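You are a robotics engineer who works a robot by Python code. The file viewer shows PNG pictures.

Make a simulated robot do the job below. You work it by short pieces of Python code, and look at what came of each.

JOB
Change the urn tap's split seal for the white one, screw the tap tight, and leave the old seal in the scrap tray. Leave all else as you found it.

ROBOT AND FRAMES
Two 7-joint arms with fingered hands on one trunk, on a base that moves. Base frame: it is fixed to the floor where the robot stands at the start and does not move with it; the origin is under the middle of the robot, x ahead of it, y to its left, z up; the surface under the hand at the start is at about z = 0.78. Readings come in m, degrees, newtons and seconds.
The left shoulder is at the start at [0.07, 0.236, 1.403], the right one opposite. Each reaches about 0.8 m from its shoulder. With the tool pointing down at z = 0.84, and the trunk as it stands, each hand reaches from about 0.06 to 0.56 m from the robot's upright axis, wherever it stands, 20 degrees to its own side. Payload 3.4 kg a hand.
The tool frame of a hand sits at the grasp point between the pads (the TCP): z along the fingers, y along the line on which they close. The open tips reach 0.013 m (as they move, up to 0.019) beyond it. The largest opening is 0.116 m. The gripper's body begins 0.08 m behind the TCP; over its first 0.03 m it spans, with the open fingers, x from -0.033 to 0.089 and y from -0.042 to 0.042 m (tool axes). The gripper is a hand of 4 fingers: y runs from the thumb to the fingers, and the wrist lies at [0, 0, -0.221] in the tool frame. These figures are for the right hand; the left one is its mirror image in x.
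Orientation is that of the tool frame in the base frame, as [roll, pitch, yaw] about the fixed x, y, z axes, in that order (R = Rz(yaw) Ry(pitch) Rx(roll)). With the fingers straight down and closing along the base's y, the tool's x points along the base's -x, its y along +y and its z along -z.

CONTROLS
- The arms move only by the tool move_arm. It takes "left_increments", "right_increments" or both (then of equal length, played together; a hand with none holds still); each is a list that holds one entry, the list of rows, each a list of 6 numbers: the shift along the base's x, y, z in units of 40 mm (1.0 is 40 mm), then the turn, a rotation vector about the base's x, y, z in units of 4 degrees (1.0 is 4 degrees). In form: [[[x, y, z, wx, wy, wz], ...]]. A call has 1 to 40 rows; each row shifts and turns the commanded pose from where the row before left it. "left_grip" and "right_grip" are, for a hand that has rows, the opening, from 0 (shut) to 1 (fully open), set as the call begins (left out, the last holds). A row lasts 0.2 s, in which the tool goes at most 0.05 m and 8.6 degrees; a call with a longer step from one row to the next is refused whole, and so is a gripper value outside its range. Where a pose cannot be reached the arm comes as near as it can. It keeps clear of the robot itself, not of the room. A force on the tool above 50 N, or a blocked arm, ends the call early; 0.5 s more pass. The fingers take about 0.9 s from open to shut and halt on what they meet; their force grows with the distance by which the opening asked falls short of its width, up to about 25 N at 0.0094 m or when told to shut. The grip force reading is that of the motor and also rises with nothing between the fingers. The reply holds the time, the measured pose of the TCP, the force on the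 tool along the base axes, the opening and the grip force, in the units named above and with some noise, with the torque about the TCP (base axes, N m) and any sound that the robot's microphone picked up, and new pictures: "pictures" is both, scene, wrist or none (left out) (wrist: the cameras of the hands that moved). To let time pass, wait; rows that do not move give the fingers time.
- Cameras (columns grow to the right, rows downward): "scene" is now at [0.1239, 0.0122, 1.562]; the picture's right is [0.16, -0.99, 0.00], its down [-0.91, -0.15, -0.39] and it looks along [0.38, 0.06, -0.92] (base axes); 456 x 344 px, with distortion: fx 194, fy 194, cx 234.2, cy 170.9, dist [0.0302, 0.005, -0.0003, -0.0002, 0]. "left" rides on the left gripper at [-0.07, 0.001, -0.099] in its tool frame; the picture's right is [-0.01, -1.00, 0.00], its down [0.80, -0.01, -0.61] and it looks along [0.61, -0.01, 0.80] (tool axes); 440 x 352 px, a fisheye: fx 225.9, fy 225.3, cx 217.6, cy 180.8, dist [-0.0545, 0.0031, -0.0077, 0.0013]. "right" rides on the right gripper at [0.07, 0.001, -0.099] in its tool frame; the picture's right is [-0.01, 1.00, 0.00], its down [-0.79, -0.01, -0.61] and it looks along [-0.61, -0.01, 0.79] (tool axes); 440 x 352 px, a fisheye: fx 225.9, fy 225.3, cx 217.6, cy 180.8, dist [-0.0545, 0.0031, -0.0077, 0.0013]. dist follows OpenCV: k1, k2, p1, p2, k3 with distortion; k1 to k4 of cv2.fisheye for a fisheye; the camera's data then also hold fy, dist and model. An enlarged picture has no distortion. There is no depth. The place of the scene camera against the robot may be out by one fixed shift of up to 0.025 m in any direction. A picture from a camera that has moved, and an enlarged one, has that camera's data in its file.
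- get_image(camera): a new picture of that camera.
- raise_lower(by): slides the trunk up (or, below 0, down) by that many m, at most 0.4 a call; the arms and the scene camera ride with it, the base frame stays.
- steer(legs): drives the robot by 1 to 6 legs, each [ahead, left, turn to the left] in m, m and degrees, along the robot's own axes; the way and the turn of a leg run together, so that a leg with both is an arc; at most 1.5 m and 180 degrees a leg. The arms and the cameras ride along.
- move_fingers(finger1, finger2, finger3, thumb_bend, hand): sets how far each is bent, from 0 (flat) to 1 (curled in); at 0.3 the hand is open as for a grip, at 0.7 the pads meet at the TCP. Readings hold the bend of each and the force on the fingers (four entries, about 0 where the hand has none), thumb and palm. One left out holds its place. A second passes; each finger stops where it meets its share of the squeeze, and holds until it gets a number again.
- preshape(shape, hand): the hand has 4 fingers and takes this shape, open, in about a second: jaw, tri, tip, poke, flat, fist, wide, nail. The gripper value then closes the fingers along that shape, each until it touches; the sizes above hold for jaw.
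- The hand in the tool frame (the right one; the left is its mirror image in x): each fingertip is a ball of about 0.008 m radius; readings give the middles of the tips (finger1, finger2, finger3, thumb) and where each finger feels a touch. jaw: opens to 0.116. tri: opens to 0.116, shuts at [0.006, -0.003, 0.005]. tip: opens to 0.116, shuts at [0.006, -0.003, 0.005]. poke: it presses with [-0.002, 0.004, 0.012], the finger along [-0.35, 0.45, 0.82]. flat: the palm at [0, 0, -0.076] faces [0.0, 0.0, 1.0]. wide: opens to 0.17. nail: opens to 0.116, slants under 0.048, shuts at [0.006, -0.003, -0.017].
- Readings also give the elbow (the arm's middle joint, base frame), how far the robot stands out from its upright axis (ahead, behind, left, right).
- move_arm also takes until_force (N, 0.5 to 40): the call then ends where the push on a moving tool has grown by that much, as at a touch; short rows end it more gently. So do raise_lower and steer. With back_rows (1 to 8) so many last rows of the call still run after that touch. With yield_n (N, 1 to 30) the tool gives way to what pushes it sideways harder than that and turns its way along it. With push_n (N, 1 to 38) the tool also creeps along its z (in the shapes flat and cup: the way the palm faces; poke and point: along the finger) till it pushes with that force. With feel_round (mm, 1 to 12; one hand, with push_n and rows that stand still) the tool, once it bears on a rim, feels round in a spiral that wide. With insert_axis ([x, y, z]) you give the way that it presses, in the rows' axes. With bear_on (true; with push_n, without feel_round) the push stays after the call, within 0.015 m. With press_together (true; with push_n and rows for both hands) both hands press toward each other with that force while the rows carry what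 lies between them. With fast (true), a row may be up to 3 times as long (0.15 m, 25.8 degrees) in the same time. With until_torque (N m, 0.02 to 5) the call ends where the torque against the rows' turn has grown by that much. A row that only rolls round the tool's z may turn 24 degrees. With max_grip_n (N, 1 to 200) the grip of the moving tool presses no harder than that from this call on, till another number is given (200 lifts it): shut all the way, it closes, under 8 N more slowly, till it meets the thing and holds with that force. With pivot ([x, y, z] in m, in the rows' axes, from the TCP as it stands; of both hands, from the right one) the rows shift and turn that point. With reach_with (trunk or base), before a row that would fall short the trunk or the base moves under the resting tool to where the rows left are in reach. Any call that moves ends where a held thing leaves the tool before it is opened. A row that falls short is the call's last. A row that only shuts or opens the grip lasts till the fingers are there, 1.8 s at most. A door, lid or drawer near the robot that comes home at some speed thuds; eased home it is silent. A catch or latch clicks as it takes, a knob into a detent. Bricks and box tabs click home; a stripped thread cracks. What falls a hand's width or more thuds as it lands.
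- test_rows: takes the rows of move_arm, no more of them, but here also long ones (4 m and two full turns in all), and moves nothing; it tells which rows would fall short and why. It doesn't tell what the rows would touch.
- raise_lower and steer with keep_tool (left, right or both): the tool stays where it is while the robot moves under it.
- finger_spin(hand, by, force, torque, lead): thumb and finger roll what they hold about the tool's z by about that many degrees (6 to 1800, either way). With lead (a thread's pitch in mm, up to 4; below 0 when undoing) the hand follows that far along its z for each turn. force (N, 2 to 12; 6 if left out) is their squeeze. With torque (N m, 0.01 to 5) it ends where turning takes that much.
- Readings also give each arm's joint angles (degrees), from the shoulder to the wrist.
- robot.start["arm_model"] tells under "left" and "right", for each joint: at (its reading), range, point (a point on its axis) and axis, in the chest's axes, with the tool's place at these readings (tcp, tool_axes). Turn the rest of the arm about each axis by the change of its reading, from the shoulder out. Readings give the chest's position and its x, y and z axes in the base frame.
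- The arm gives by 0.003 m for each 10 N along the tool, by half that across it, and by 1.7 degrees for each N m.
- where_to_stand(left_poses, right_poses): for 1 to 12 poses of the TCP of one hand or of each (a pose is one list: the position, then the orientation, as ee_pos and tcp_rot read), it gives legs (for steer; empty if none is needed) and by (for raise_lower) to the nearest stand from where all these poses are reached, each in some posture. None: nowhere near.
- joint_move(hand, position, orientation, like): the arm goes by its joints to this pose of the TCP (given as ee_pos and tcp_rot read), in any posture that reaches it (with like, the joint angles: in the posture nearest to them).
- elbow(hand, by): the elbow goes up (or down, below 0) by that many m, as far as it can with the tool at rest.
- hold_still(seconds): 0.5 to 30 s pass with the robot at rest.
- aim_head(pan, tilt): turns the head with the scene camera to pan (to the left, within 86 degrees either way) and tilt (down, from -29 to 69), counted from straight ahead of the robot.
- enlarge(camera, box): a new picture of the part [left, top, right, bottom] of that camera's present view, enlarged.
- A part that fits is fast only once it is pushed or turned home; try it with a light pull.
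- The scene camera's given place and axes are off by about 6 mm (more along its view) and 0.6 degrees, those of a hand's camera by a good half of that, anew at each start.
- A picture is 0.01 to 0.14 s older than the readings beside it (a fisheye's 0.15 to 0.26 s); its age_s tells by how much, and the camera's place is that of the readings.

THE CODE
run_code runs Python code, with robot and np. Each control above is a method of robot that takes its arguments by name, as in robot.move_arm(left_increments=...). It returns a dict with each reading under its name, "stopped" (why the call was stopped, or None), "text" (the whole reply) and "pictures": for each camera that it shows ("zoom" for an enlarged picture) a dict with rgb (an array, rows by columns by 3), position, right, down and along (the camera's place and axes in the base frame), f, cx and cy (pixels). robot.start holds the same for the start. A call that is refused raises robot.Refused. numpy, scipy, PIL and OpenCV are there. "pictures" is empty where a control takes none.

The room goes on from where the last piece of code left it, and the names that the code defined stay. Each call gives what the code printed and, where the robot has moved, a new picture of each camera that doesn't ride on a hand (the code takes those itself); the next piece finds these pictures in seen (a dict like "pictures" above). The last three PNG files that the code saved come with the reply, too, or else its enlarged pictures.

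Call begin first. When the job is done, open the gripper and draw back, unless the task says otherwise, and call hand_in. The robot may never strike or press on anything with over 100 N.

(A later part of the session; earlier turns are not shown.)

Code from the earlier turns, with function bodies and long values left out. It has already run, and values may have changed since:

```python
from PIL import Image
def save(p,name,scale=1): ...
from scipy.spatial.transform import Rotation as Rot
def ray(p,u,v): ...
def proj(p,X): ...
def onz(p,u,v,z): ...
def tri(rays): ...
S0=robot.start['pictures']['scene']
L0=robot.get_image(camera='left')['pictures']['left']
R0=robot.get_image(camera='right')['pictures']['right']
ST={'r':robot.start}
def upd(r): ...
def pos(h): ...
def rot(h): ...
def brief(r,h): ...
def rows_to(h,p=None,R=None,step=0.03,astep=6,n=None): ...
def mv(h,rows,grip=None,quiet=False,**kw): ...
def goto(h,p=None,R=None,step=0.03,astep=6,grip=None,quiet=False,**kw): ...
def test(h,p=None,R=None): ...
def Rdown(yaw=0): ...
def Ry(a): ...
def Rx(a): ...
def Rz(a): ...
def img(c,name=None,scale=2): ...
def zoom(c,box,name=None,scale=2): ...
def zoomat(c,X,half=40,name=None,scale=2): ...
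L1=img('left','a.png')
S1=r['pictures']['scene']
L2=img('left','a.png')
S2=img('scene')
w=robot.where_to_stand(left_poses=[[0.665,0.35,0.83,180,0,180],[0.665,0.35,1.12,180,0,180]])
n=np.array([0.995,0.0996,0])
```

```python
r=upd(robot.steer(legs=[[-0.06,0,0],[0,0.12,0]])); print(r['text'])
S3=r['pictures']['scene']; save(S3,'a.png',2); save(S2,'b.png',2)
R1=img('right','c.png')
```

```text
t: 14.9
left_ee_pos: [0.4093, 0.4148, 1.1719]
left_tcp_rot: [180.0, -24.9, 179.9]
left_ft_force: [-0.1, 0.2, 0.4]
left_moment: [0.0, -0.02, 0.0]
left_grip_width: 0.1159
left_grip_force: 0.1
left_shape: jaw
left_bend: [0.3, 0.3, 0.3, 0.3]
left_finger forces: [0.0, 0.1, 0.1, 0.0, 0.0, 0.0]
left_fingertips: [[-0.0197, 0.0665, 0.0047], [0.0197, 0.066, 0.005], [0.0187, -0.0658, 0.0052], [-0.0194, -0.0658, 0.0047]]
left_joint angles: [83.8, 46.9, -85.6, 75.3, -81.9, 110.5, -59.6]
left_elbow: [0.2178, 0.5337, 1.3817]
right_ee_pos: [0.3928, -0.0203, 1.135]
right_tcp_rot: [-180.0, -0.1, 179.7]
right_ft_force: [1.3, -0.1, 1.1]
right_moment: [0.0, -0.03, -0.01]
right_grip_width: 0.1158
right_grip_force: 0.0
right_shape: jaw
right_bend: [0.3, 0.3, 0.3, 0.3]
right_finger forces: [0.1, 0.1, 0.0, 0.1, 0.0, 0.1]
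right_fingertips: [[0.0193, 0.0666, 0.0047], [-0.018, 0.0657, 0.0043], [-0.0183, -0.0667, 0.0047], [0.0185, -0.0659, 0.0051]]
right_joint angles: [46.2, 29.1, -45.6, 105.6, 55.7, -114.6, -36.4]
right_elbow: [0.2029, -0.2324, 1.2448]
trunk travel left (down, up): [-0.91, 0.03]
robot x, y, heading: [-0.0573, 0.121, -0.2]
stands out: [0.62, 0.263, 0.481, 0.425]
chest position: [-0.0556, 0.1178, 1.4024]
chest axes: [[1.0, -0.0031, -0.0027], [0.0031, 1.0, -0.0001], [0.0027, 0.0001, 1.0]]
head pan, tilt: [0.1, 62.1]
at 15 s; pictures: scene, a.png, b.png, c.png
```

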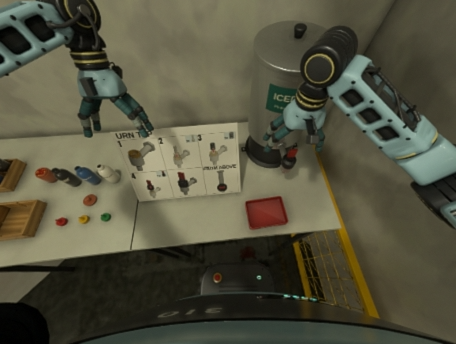

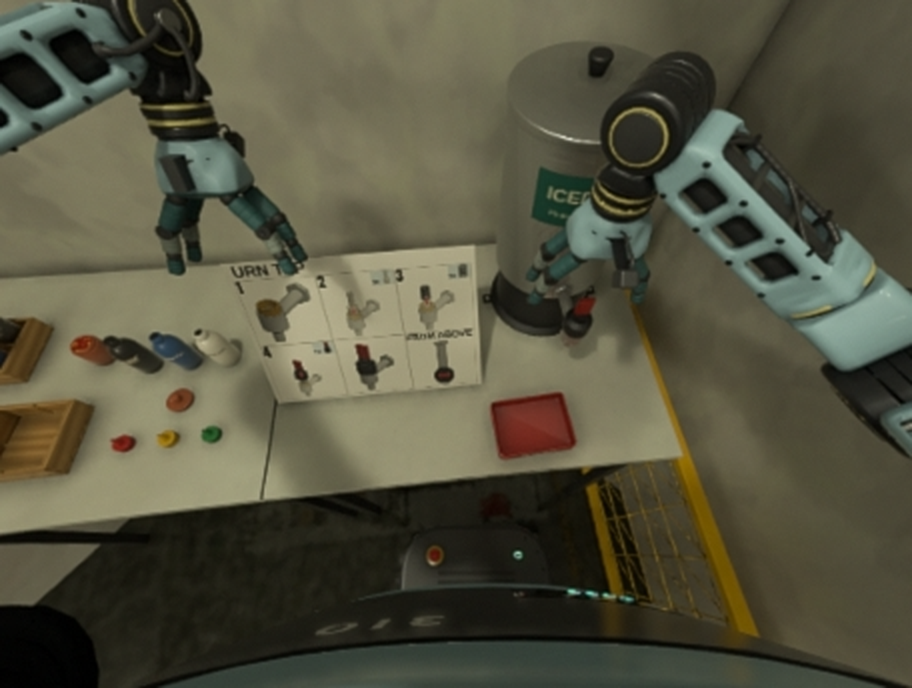

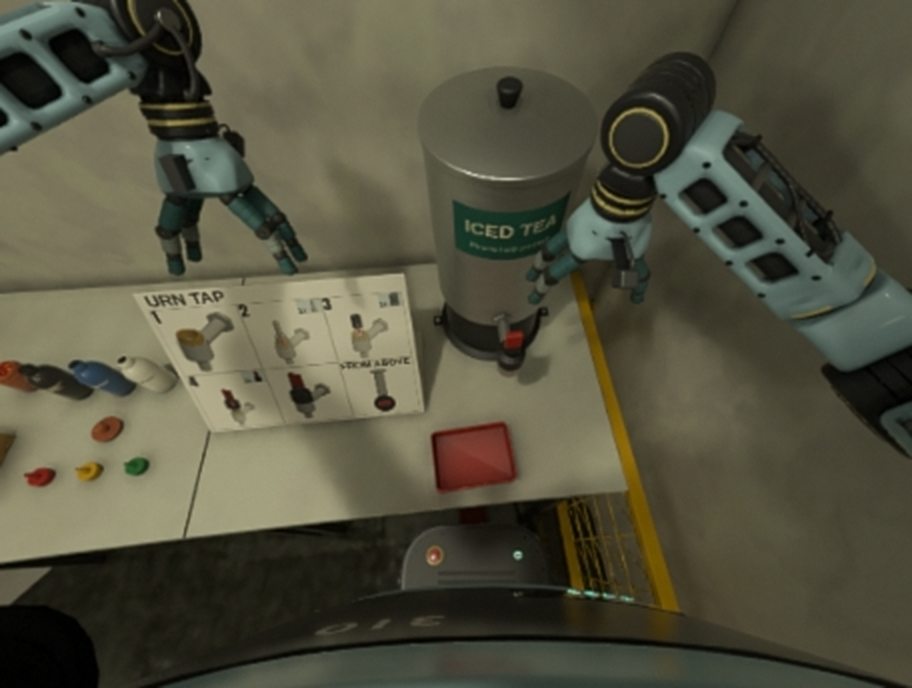

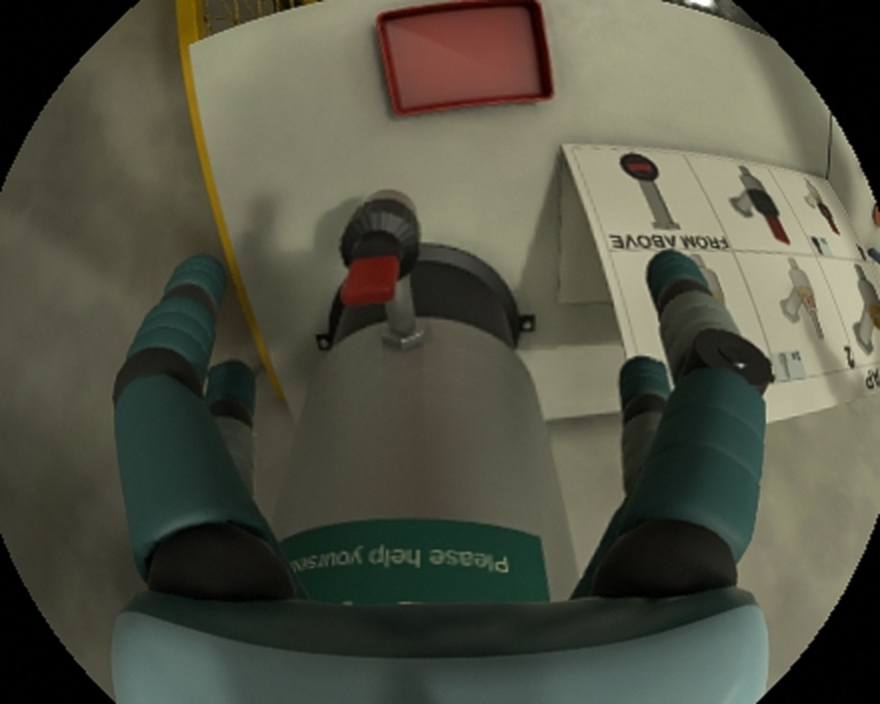

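```python
Z=zoom('scene',[130,225,330,315],'a.png')
for uv in [(190,256),(178,259),(275,252)]: print('leg foot',onz(S3,*uv,0.0))
print('base corners', onz(S3,201,290,0.25),onz(S3,274,290,0.25),onz(S3,237,264,0.25))
print('knob',tri([ray(S3,300,28),ray(S2,254.5,43)]))
print('handle top',tri([ray(R1,184,146),ray(R0,316,89)]))
print('nut',tri([ray(R1,202,170),ray(R0,284,132)]))
print('boltR',tri([ray(R1,161.5,171),ray(R0,208,148)]))
print('boltL',onz(R1,264,162,0.785))
print('tray',[onz(R1,*uv,0.8) for uv in [(197,56),(276,49),(270,0),(189,7)]])
print('table corner',onz(R1,95,23,0.78))
for uv in [(395,2),(365,52)]:
    print(tri([ray(S3,*uv),ray(S2,370,0)]))
```

```text
leg foot [0.1902 0.4439 0.    ]
leg foot [ 0.171   0.5292 -0.    ]
leg foot [ 0.2158 -0.1861  0.    ]
base corners [-0.0061  0.309   0.25  ] [-0.0067 -0.1106  0.25  ] [0.1259 0.1009 0.25  ]
knob (array([ 0.6171, -0.0465,  1.2976]), [7.593388508071452e-05, 7.593388508068446e-05])
handle top (array([ 0.4222, -0.0522,  1.0519]), [0.0006748839489543383, 0.0006748839489541446])
nut (array([ 0.5098, -0.0462,  0.9607]), [0.0014694228239228735, 0.0014694228239230402])
boltR (array([ 0.6246, -0.1594,  0.7974]), [0.00011351205054958776, 0.00011351205054965533])
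boltL [0.6105 0.0868 0.785 ]
tray [array([ 0.3607, -0.0591,  0.8   ]), array([0.3423, 0.0897, 0.8   ]), array([0.2367, 0.0772, 0.8   ]), array([ 0.2562, -0.0712,  0.8   ])]
table corner [ 0.2448 -0.2788  0.78  ]
(array([ 0.8724, -0.4084,  1.2527]), [0.015306676479535979, 0.015306676479536105])
(array([0.0796, 0.0718, 1.576 ]), [0.04104307470026312, 0.04104307470026302])
at 15 s; pictures: a.png
```

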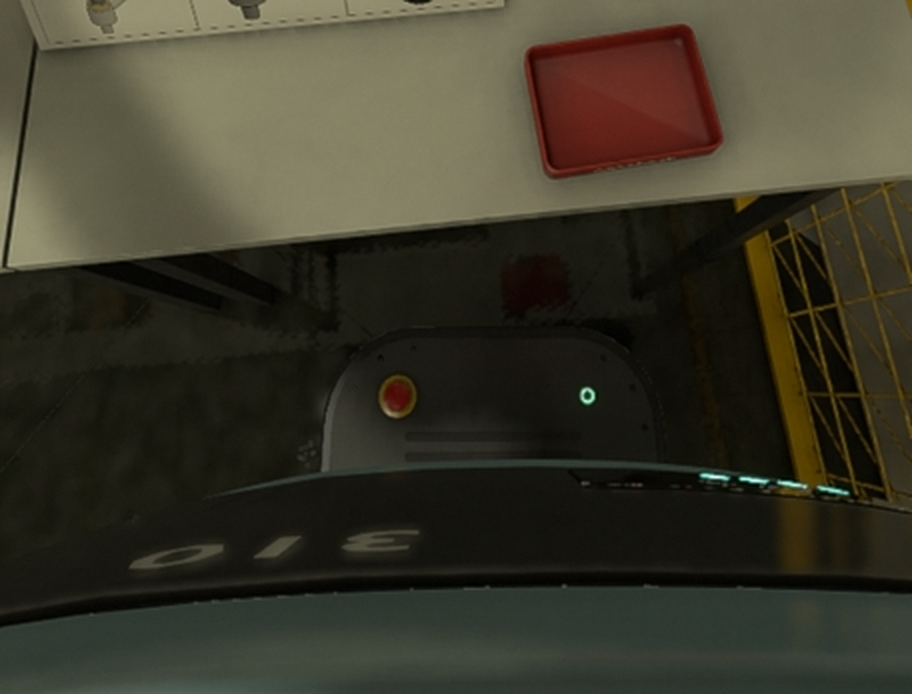

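```python
def arm(h): r=ST['r']; print('  joints',r[h+'_joint angles'],'elbow',r[h+'_elbow'],'out',r['stands out'],'chest',r['chest position'])
r=goto('right',[0.30,-0.08,1.10],Rdown()); arm('right')
test('right',[0.14,-0.13,0.98],Rdown())
r=goto('right',[0.22,-0.11,1.0],Rdown()); arm('right')
r=goto('right',[0.14,-0.13,0.98],Rdown()); arm('right')
r=goto('left',[0.42,0.36,1.14],Rdown()); arm('left')
```

```text
right t 17.0 pos [ 0.2993 -0.0798  1.1005] rot [-179.9, -0.1, -179.8] F [0.4, -0.3, -0.9] M [0.03, 0.03, 0.01] w 0.1158 gf 0.0 stop None
  joints [40.5, 56.9, -54.0, 129.6, 65.7, -99.4, -28.1] elbow [0.1326, -0.3326, 1.2884] out [0.621, 0.263, 0.48, 0.523] chest [-0.0556, 0.1178, 1.4024]
every row is in reach
right fingertips at the last pose, as now bent (base frame): [[0.121, -0.065, 0.975], [0.159, -0.065, 0.975], [0.159, -0.197, 0.975], [0.121, -0.197, 0.975]]
right t 18.6 pos [ 0.2193 -0.1131  1.0012] rot [-179.9, -0.1, 179.7] F [0.1, 0.2, -0.3] M [-0.03, 0.0, 0.0] w 0.1158 gf 0.0 stop None
  joints [22.5, 70.0, -62.2, 135.2, 49.2, -79.0, -26.2] elbow [0.0662, -0.3676, 1.2996] out [0.621, 0.263, 0.48, 0.552] chest [-0.0561, 0.1176, 1.4024]
right t 19.7 pos [ 0.1416 -0.1289  0.9778] rot [180.0, 0.1, -179.8] F [-0.1, 0.0, 0.9] M [0.0, -0.01, 0.03] w 0.1158 gf 0.0 stop None
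  joints [11.6, 79.5, -68.6, 142.6, 35.1, -69.0, -19.1] elbow [0.0347, -0.3811, 1.3318] out [0.621, 0.263, 0.479, 0.565] chest [-0.057, 0.1177, 1.4025]
left t 21.8 pos [0.4194 0.3579 1.1392] rot [-179.9, 0.0, 179.8] F [0.5, -0.2, 0.4] M [0.03, 0.01, 0.01] w 0.1159 gf 0.1 stop None
  joints [79.9, 55.3, -84.7, 102.4, -96.3, 88.1, -43.1] elbow [0.1881, 0.5632, 1.3765] out [0.573, 0.263, 0.511, 0.565] chest [-0.0572, 0.1177, 1.4025]
at 22 s; pictures: scene
```

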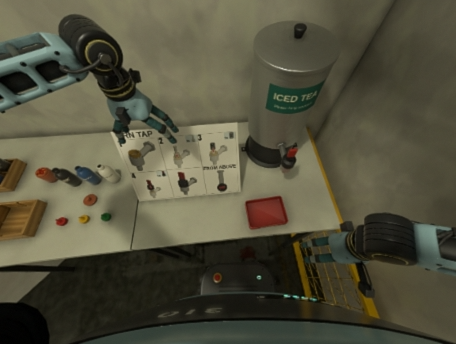

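```python
r=upd(robot.elbow(hand='right',by=-0.2)); brief(r,'right'); arm('right')
r=upd(robot.aim_head(pan=-70,tilt=45)); S4=r['pictures']['scene']; save(S4,'a.png',2)
r=upd(robot.aim_head(pan=0,tilt=62))
```

```text
right t 24.4 pos [ 0.1412 -0.1287  0.9775] rot [180.0, 0.2, -179.8] F [-0.7, 0.7, 0.0] M [0.01, 0.01, -0.02] w 0.1158 gf 0.0 stop None
  joints [-45.9, 13.4, -0.5, 142.6, 8.9, -95.6, -79.5] elbow [-0.1619, -0.179, 1.1975] out [0.573, 0.263, 0.512, 0.356] chest [-0.0576, 0.119, 1.4031]
at 28 s; pictures: scene, a.png
```

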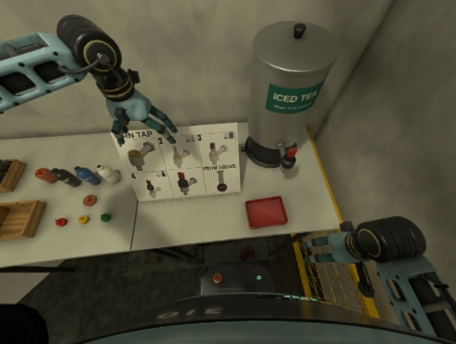

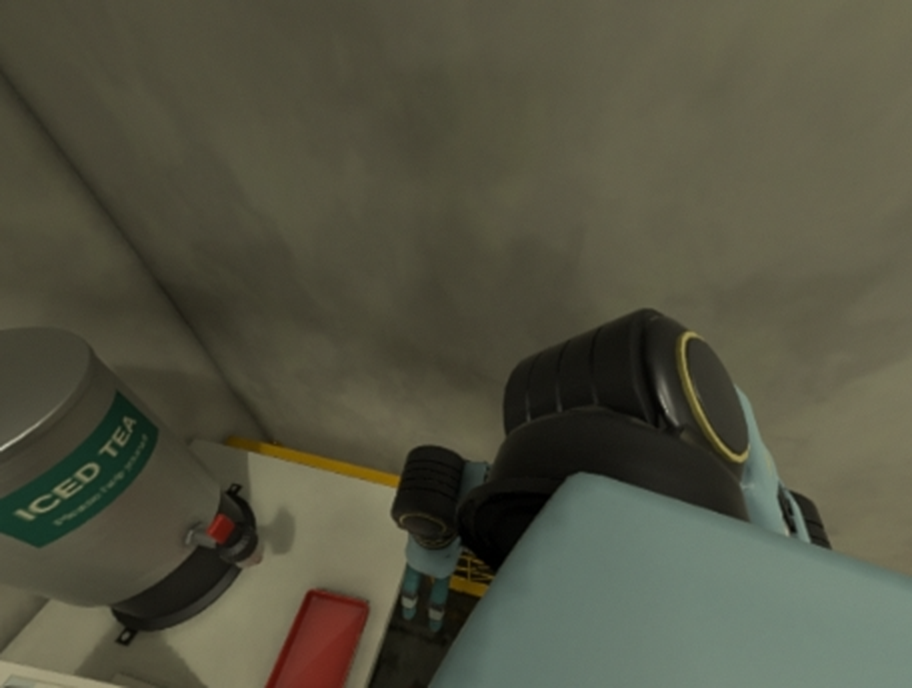

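```python
r=upd(robot.steer(legs=[[0.19,0,0]])); brief(r,'left'); brief(r,'right'); arm('left'); print(r['robot x, y, heading'])
L3=img('left','a.png')
Z1=zoomat('left',[0.668,0.349,0.80],35,'b.png')
R2=img('right','c.png')
```

```text
left t 30.6 pos [0.6053 0.3585 1.1396] rot [-179.9, 0.0, 179.7] F [0.2, 0.2, -0.7] M [-0.02, 0.02, 0.0] w 0.1159 gf 0.2 stop None
right t 30.6 pos [ 0.3281 -0.1281  0.9773] rot [180.0, 0.3, -179.8] F [0.8, -0.2, -0.4] M [0.01, 0.0, -0.04] w 0.1158 gf 0.2 stop None
  joints [79.9, 55.2, -84.6, 102.1, -96.2, 88.2, -43.3] elbow [0.3775, 0.5626, 1.3721] out [0.573, 0.263, 0.512, 0.356] chest [0.1286, 0.1185, 1.4026]
[0.1235, 0.1195, -0.1]
at 31 s; pictures: scene, a.png, b.png, c.png
```

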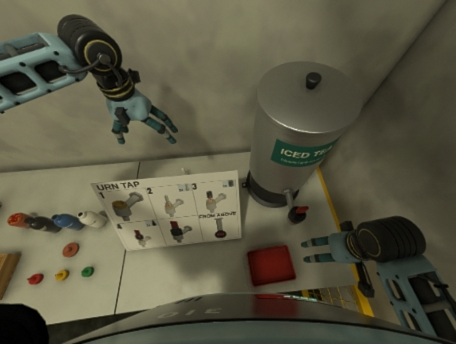

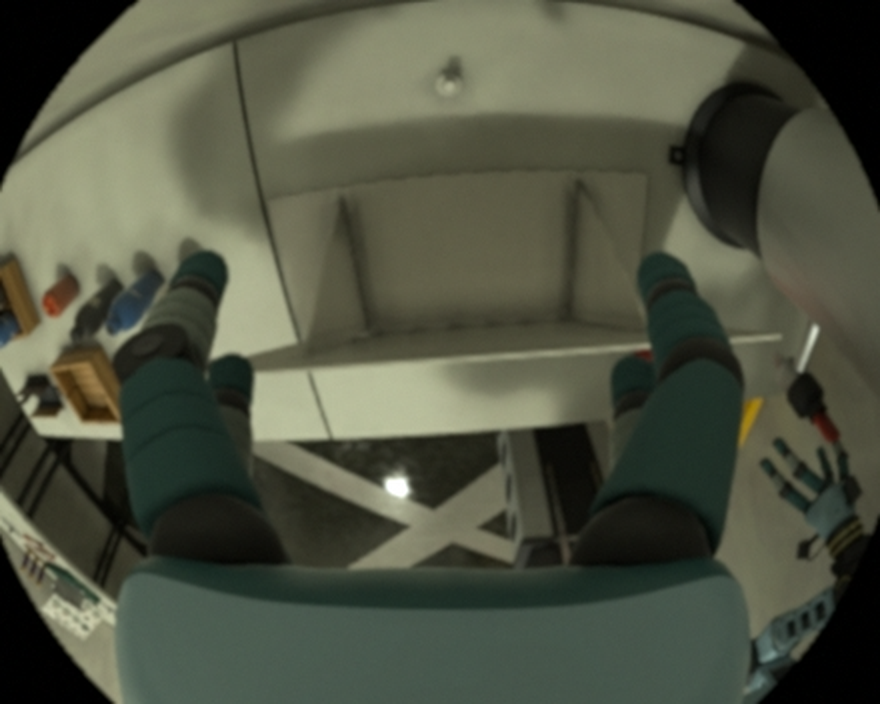

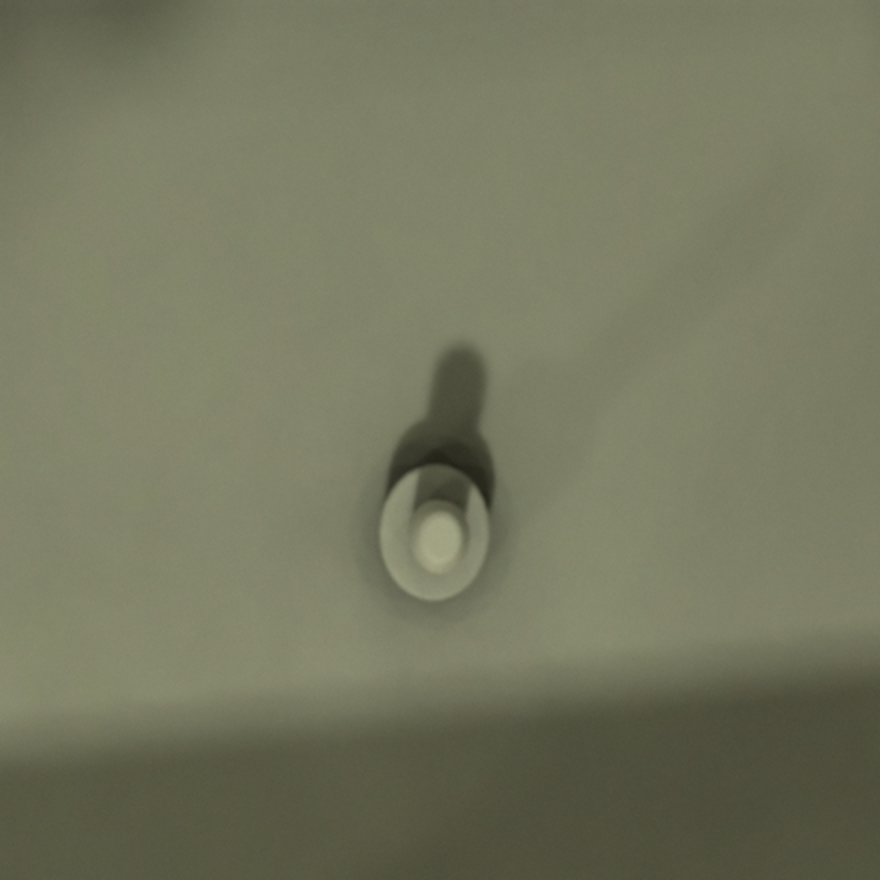

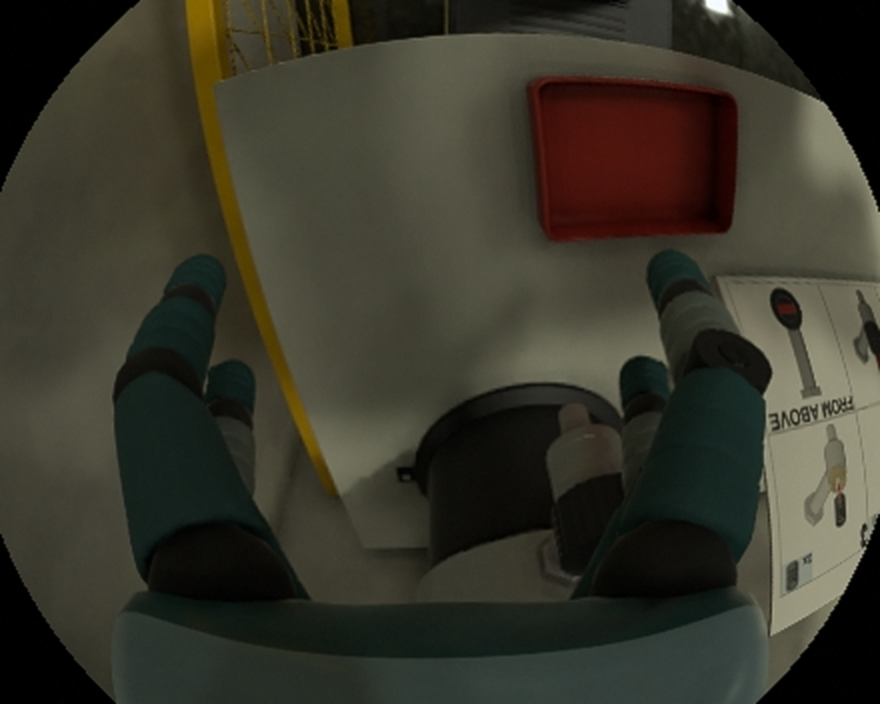

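```python
print(onz(Z1,435/2,533/2,0.81),onz(Z1,438/2,538/2,0.85), Z1['position'])
print(np.linalg.norm(onz(Z1,380/2,533/2,0.81)-onz(Z1,490/2,533/2,0.81)))
for sh in ['tri','tip','nail']:
    r=upd(robot.preshape(shape=sh,hand='left')); print(sh,r['left_grip_width'],r['left_fingertips'])
    for g in [0.45,0.25,0.1,0.0]:
        r=mv('left',[[0]*6]*3,grip=g,quiet=True); print('  ',g,r['left_grip_width'],r['left_fingertips'],r['left_bend'])
        if g==0.1: img('left',sh+'.png')
```

```text
[0.6659 0.3473 0.81  ] [0.666 0.348 0.85 ] [0.6754 0.361  1.2387]
0.023970671547221444
tri 0.1159 [[-0.0197, 0.0665, 0.0047], [0.0197, 0.066, 0.005], [0.0187, -0.0658, 0.0052], [-0.0194, -0.0658, 0.0047]]
   0.45 0.0522 [[-0.0195, 0.034, 0.0044], [0.0194, 0.0339, 0.0043], [0.0188, -0.0343, 0.004], [-0.0195, -0.0334, 0.0049]] [0.52, 0.52, 0.52, 0.52]
   0.25 0.03 [[-0.0187, 0.0216, 0.0035], [0.0196, 0.0214, 0.0029], [0.0178, -0.0212, 0.0049], [-0.0187, -0.0219, 0.0045]] [0.6, 0.6, 0.6, 0.6]
   0.1 0.0098 [[-0.0189, 0.0104, 0.0044], [0.0192, 0.0107, 0.0032], [0.0192, -0.0114, 0.0041], [-0.0188, -0.0124, 0.0053]] [0.68, 0.68, 0.68, 0.67]
   0.0 0.0 [[-0.0196, 0.0057, 0.0044], [0.0194, 0.0052, 0.0042], [0.0189, -0.0058, 0.0044], [-0.0191, -0.0031, 0.0043]] [0.71, 0.72, 0.72, 0.7]
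tip 0.1147 [[-0.019, 0.0613, 0.0059], [0.0191, 0.0613, 0.0064], [0.019, -0.0609, 0.0066], [-0.0192, -0.0627, 0.0062]]
   0.45 0.0512 [[-0.0192, 0.033, 0.0051], [0.0185, 0.0328, 0.0052], [0.0185, -0.0327, 0.005], [-0.0186, -0.0342, 0.0042]] [0.52, 0.52, 0.52, 0.52]
   0.25 0.0286 [[-0.019, 0.0214, 0.0051], [0.0192, 0.0222, 0.005], [0.0188, -0.0212, 0.0049], [-0.019, -0.0229, 0.0058]] [0.6, 0.6, 0.6, 0.6]
   0.1 0.012 [[-0.0192, 0.0127, 0.0043], [0.0183, 0.0134, 0.0041], [0.0195, -0.0135, 0.0037], [-0.0187, -0.0143, 0.0051]] [0.67, 0.66, 0.66, 0.66]
   0.0 0.0001 [[-0.0194, 0.0053, 0.0039], [0.0186, 0.0053, 0.0031], [0.0184, -0.0054, 0.0034], [-0.0189, -0.003, 0.0027]] [0.71, 0.72, 0.72, 0.71]
nail 0.1146 [[-0.0192, 0.0608, 0.006], [0.0188, 0.0616, 0.0061], [0.0194, -0.0595, 0.0069], [-0.0194, -0.0613, 0.0058]]
   0.45 0.052 [[-0.0191, 0.0323, -0.0106], [0.0186, 0.032, -0.0115], [0.0188, -0.0317, -0.0112], [-0.0196, -0.0321, -0.0108]] [0.55, 0.55, 0.55, 0.48]
   0.25 0.0286 [[-0.0191, 0.0213, -0.0185], [0.019, 0.0223, -0.0163], [0.0193, -0.0224, -0.0168], [-0.0194, -0.022, -0.0172]] [0.64, 0.64, 0.64, 0.48]
   0.1 0.0107 [[-0.0192, 0.0133, -0.0175], [0.0192, 0.0123, -0.018], [0.0194, -0.0134, -0.0179], [-0.0187, -0.0135, -0.018]] [0.72, 0.72, 0.72, 0.48]
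   0.0 0.0003 [[-0.0189, 0.0057, -0.018], [0.0195, 0.0053, -0.019], [0.0188, -0.0059, -0.0191], [-0.0184, -0.0051, -0.0188]] [0.77, 0.77, 0.77, 0.56]
at 52 s; pictures: scene, tri.png, tip.png, nail.png
```

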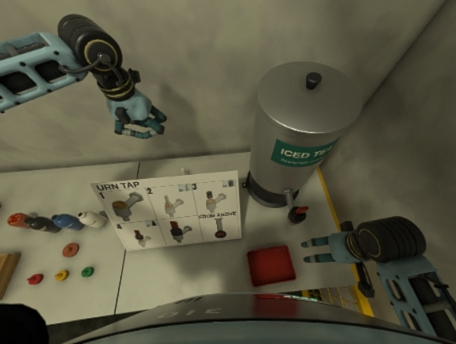

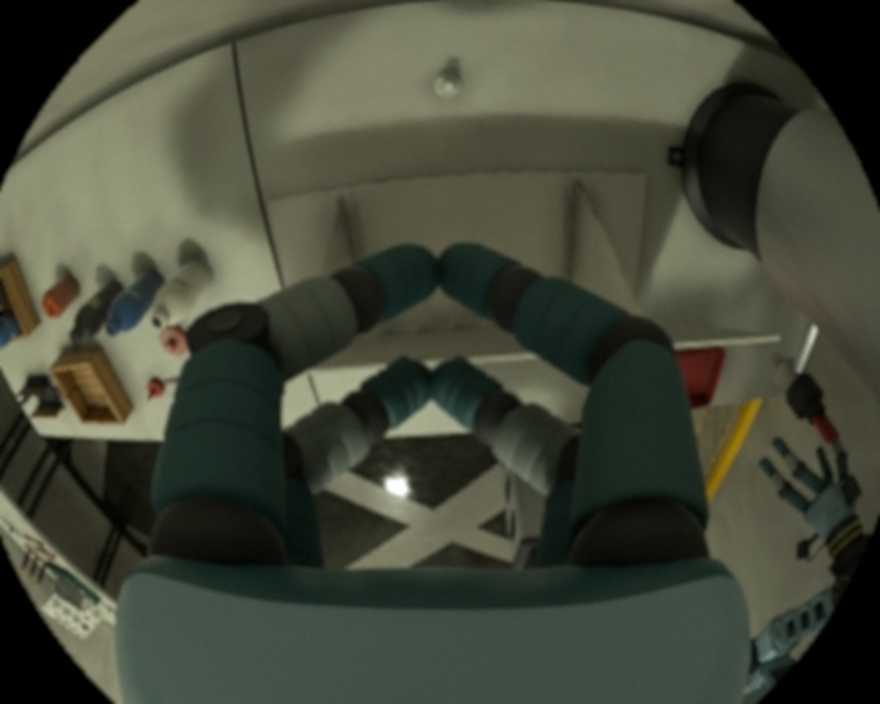

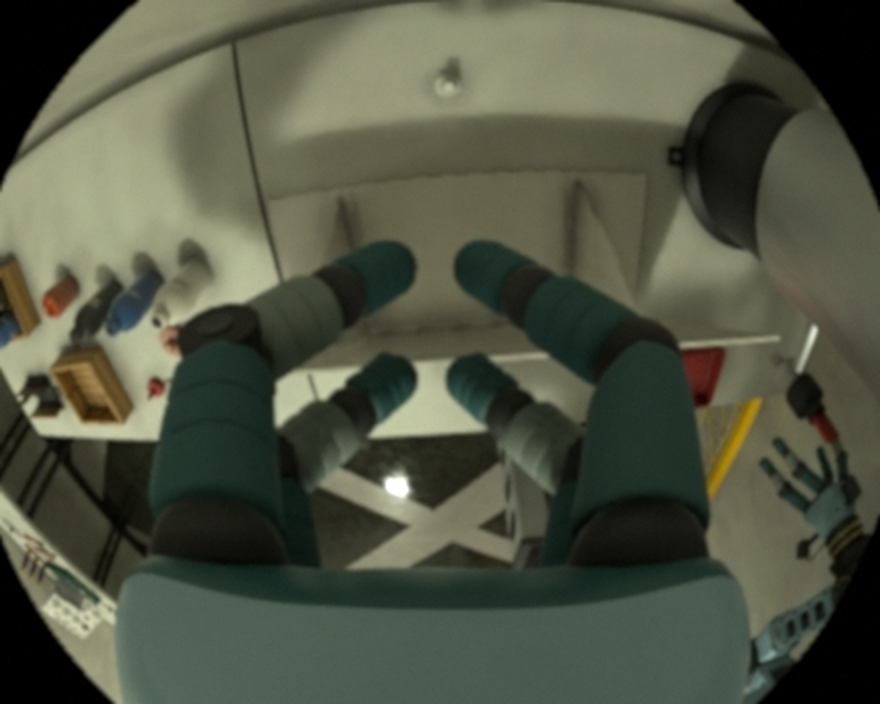

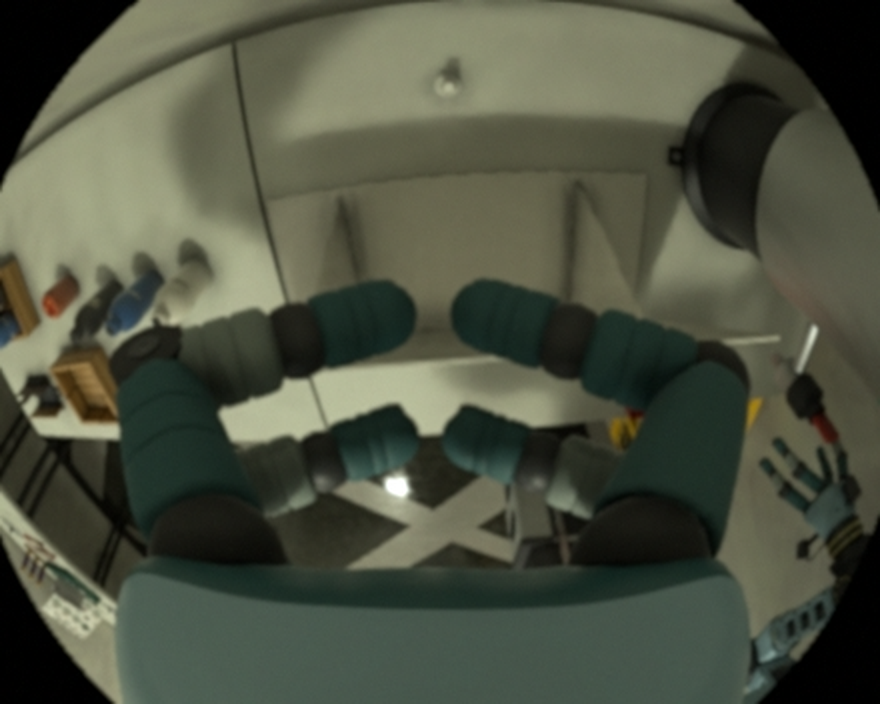

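```python
def segdist(a,b,c,d):
    s=np.linspace(0,1,60)[:,None]; P=np.array(a)+s*(np.array(b)-a); Q=np.array(c)+s*(np.array(d)-c)
    return np.min(np.linalg.norm(P[:,None]-Q[None],axis=2))
CT=(np.array([0.5465,0.12,1.045]),np.array([0.504,0.544,1.045]))
def clear(h='left'):
    w=pos(h)+rot(h).apply([0,0,-0.221]); e=np.array(ST['r'][h+'_elbow'])
    print('  forearm-card',round(segdist(e,w,*CT),3),'hand-card',round(segdist(pos(h),w,*CT),3))
r=upd(robot.preshape(shape='tip',hand='left'))
r=mv('left',[[0]*6]*4,grip=0.4)
r=upd(robot.raise_lower(by=-0.05)); brief(r,'left'); arm('left'); clear()
test('left',[0.647,0.348,0.83],Rdown())
r=goto('left',[0.647,0.348,1.0],Rdown(),step=0.02); arm('left'); clear()
Z2=zoomat('left',[0.666,0.348,0.82],35,'a.png')
r=goto('left',[0.647,0.348,0.93],Rdown(),step=0.015); arm('left'); clear()
Z3=zoomat('left',[0.666,0.348,0.82],45,'b.png')
L4=img('left','c.png')
```

```text
left t 55.5 pos [0.6054 0.3586 1.14  ] rot [-179.9, 0.0, 179.7] F [-0.5, -0.4, -0.4] M [-0.01, 0.0, 0.0] w 0.0459 gf 0.1 stop None
left t 56.6 pos [0.6057 0.358  1.0918] rot [-179.9, 0.0, 179.7] F [-0.2, 0.2, 0.7] M [0.03, -0.01, 0.0] w 0.0459 gf 0.0 stop None
  joints [79.9, 55.3, -84.6, 102.4, -96.3, 88.2, -43.1] elbow [0.3754, 0.5601, 1.3229] out [0.573, 0.263, 0.512, 0.355] chest [0.1288, 0.1187, 1.3545]
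  forearm-card 0.271 hand-card 0.095
every row is in reach
left fingertips at the last pose, as now bent (base frame): [[0.666, 0.379, 0.824], [0.628, 0.379, 0.824], [0.628, 0.317, 0.824], [0.666, 0.317, 0.823]]
left t 58.3 pos [0.647  0.346  0.9988] rot [-179.9, -0.1, 179.7] F [-0.2, 0.7, 0.1] M [0.01, 0.0, -0.01] w 0.046 gf 0.0 stop None
  joints [72.2, 44.1, -88.1, 84.5, -101.8, 78.4, -48.7] elbow [0.4038, 0.5211, 1.2922] out [0.615, 0.263, 0.472, 0.356] chest [0.1291, 0.1184, 1.3545]
  forearm-card 0.204 hand-card 0.123
left t 59.8 pos [0.6477 0.3503 0.93  ] rot [-179.9, -0.2, -179.8] F [0.0, 0.1, 0.0] M [0.01, 0.0, 0.0] w 0.046 gf 0.0 stop None
  joints [65.9, 39.8, -90.1, 75.8, -104.6, 70.5, -51.0] elbow [0.4056, 0.505, 1.2618] out [0.615, 0.263, 0.454, 0.356] chest [0.1289, 0.1184, 1.3545]
  forearm-card 0.15 hand-card 0.124
at 60 s; pictures: scene, a.png, b.png, c.png
```

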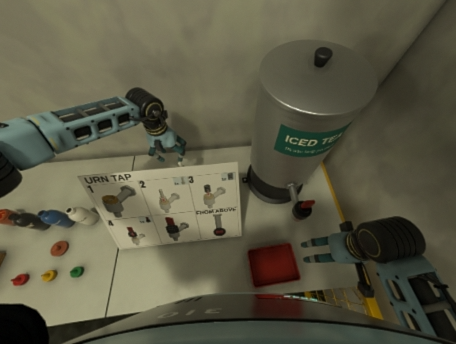

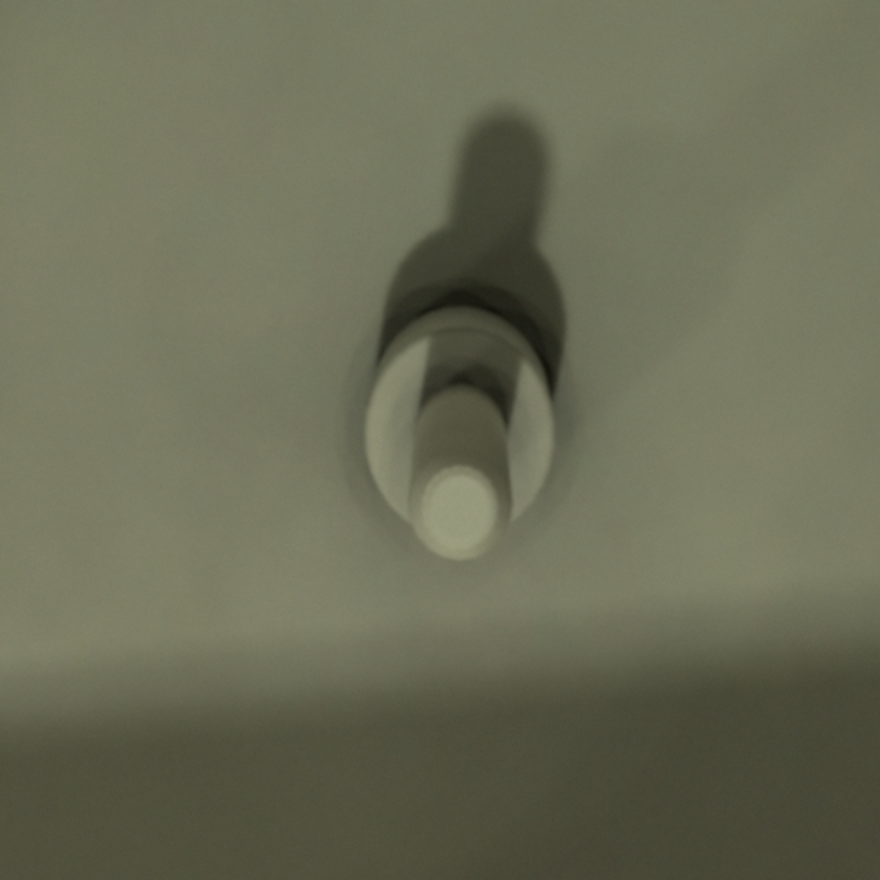

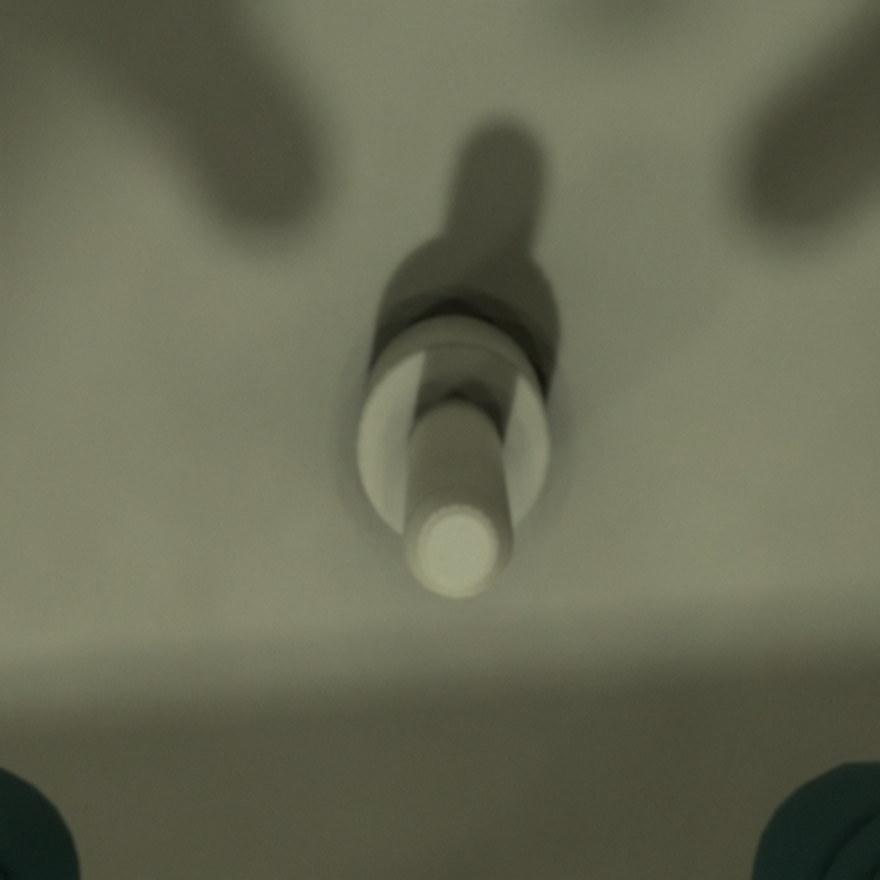

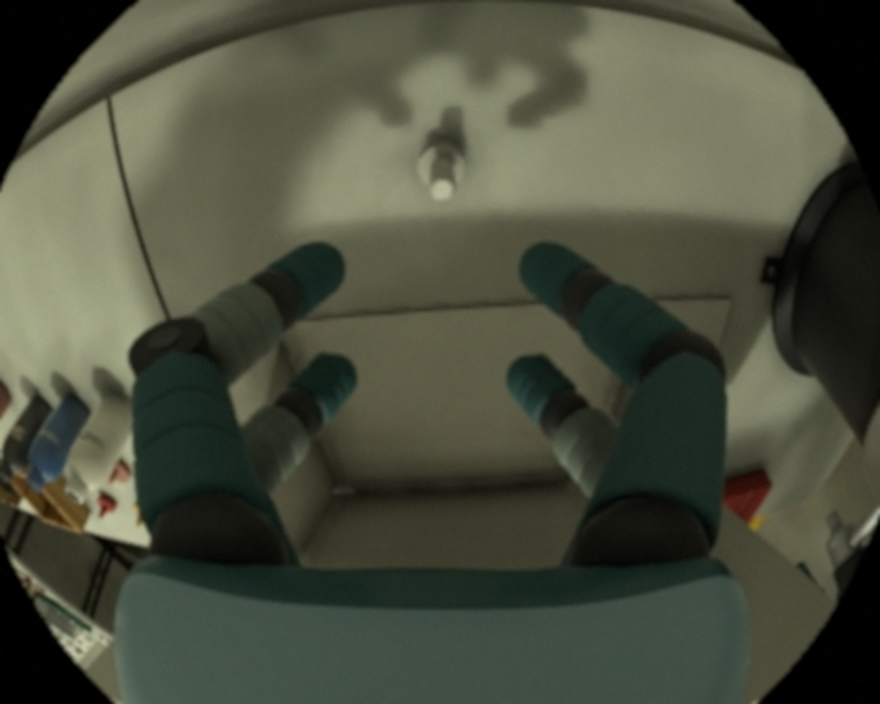

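```python
from PIL import ImageDraw
print('top',tri([ray(Z1,438/2,538/2),ray(Z2,460/2,510/2),ray(Z3,458/2,549/2),ray(Z0:=L1,176,97)]))
print('top',tri([ray(Z1,438/2,538/2),ray(Z2,460/2,510/2),ray(Z3,458/2,549/2)]))
print('cup',tri([ray(Z1,435/2,533/2),ray(Z2,460/2,433/2),ray(Z3,454/2,446/2)]))
def sphere_outline(p,C,r,n=40):
    v=C-p['position']; d=np.linalg.norm(v); v=v/d
    a=np.cross(v,[0.3,0.5,0.8]); a/=np.linalg.norm(a); b=np.cross(v,a)
    rr=r*np.sqrt(1-(r/d)**2); c=C-v*r*r/d
    return [proj(p,c+rr*(a*np.cos(t)+b*np.sin(t))) for t in np.linspace(0,2*np.pi,n)]
def hcircle(p,C,r,n=60):
    return [proj(p,np.array(C)+r*np.array([np.cos(t),np.sin(t),0])) for t in np.linspace(0,2*np.pi,n)]
def overlay(p,curves,name,scale=2,gain=1.0,cols=('red','yellow','cyan','lime','magenta','orange')):
    im=Image.fromarray(np.clip(p['rgb']*float(gain),0,255).astype(np.uint8)); im=im.resize((im.width*scale,im.height*scale),Image.LANCZOS); d=ImageDraw.Draw(im)
    for i,c in enumerate(curves):
        d.line([((u+0.5)*scale-0.5,(v+0.5)*scale-0.5) for u,v in c],fill=cols[i%len(cols)],width=1)
    im.save(name)
def tooltf(p,h):
    # nominal tool pose from a picture's camera data
    Rc=np.array([p['right'],p['down'],p['along']]).T
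    return Rc,np.array(p['position'])
def still(h,n=4):
    P=[];Q=[];T=[]
    for i in range(n):
        r=upd(robot.hold_still(seconds=0.5)); P.append(r[h+'_ee_pos']); Q.append(r[h+'_tcp_rot']); T.append(r[h+'_fingertips'])
    return np.mean(P,0),Rot.from_euler('xyz',Q,degrees=True).mean(),np.mean(T,0),np.std(P,0)
P,Rm,T,sd=still('left'); print(P,T,sd)
Zf=zoom('left',[130,100,305,240])
print(Zf['position'],Rm.inv().apply(Zf['position']-P))
overlay(Zf,[sphere_outline(Zf,P+Rm.apply(t),0.008) for t in T],'a.png',2,1.4)
```

```text
top (array([0.6669, 0.3467, 0.8413]), [0.00146397539910944, 0.002055322204217509, 0.000948348683361923, 0.0005209797277260723])
top (array([0.6661, 0.3464, 0.8368]), [0.0011801443623151596, 0.0018401468878958035, 0.0013174014673253845])
cup (array([0.6658, 0.346 , 0.7881]), [0.000757711021108074, 0.001792584641118829, 0.0013649776330638297])
[0.6476 0.3503 0.93  ] [[-0.0195  0.0318  0.0046]
 [ 0.0196  0.0307  0.0035]
 [ 0.0186 -0.0314  0.0041]
 [-0.0185 -0.0317  0.005 ]] [0. 0. 0.]
[0.7175 0.3507 1.0294] [-0.0697 -0.     -0.0995]
at 62 s; pictures: scene, a.png
```

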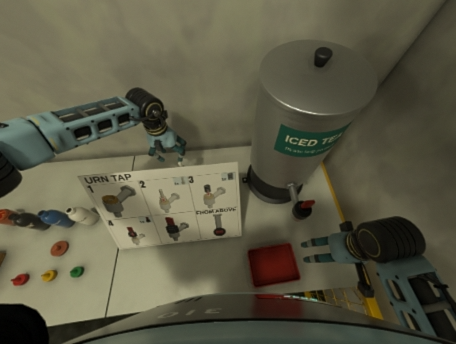

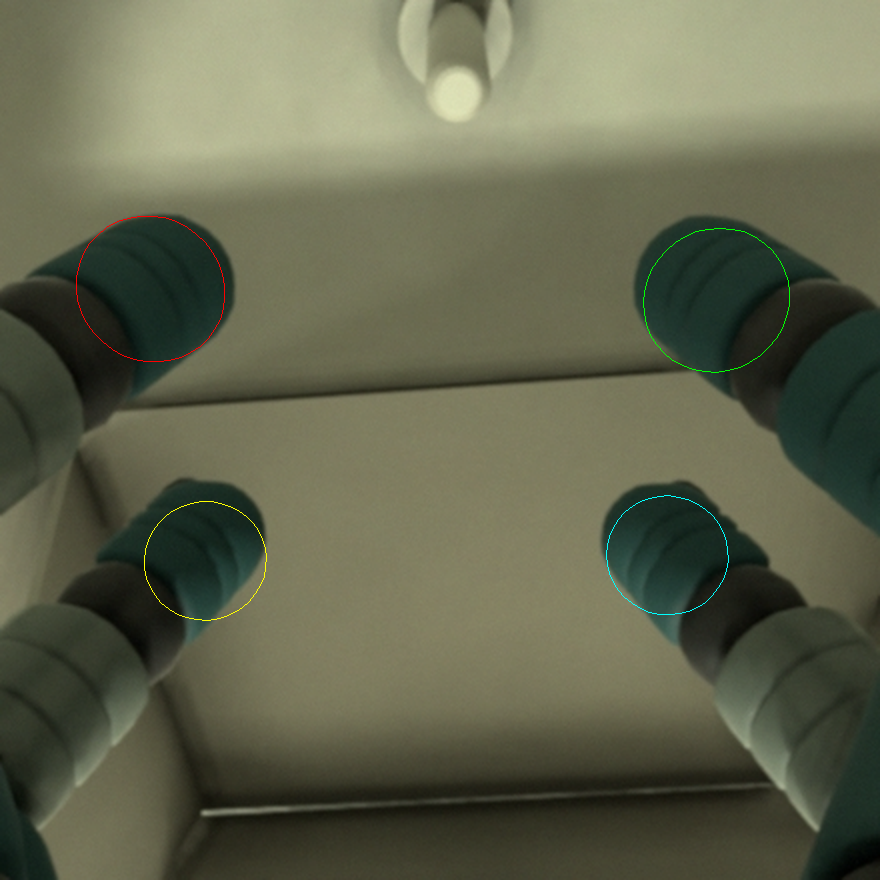

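```python
r=upd(robot.raise_lower(by=0.02)); brief(r,'left')
r=goto('left',[0.625,0.28,0.92],Rdown(),step=0.015); arm('left'); clear()
Z4=zoomat('left',[0.666,0.347,0.81],45,'a.png')
r=goto('left',[0.625,0.41,0.92],Rdown(),step=0.015); arm('left'); clear()
Z5=zoomat('left',[0.666,0.347,0.81],45,'b.png')
```

```text
left t 62.8 pos [0.6478 0.349  0.9491] rot [-179.9, -0.1, -179.8] F [-0.1, -0.6, 0.7] M [-0.05, -0.01, -0.01] w 0.046 gf 0.0 stop None
left t 64.5 pos [0.6258 0.2791 0.921 ] rot [179.5, 0.5, -179.8] F [0.6, 0.1, -0.2] M [-0.01, 0.03, 0.02] w 0.046 gf 0.0 stop None
  joints [63.8, 31.9, -93.2, 76.9, -109.6, 68.8, -40.1] elbow [0.4181, 0.473, 1.2617] out [0.592, 0.263, 0.423, 0.356] chest [0.1283, 0.1176, 1.3717]
  forearm-card 0.132 hand-card 0.094
left t 66.9 pos [0.6243 0.4112 0.9198] rot [-179.8, -0.1, -179.8] F [0.9, -0.1, 0.1] M [0.0, 0.0, 0.02] w 0.046 gf 0.0 stop None
  joints [62.3, 47.7, -91.2, 77.2, -104.2, 64.9, -56.8] elbow [0.3818, 0.5352, 1.2756] out [0.592, 0.263, 0.483, 0.356] chest [0.1281, 0.1186, 1.3717]
  forearm-card 0.137 hand-card 0.107
at 67 s; pictures: scene, a.png, b.png
```

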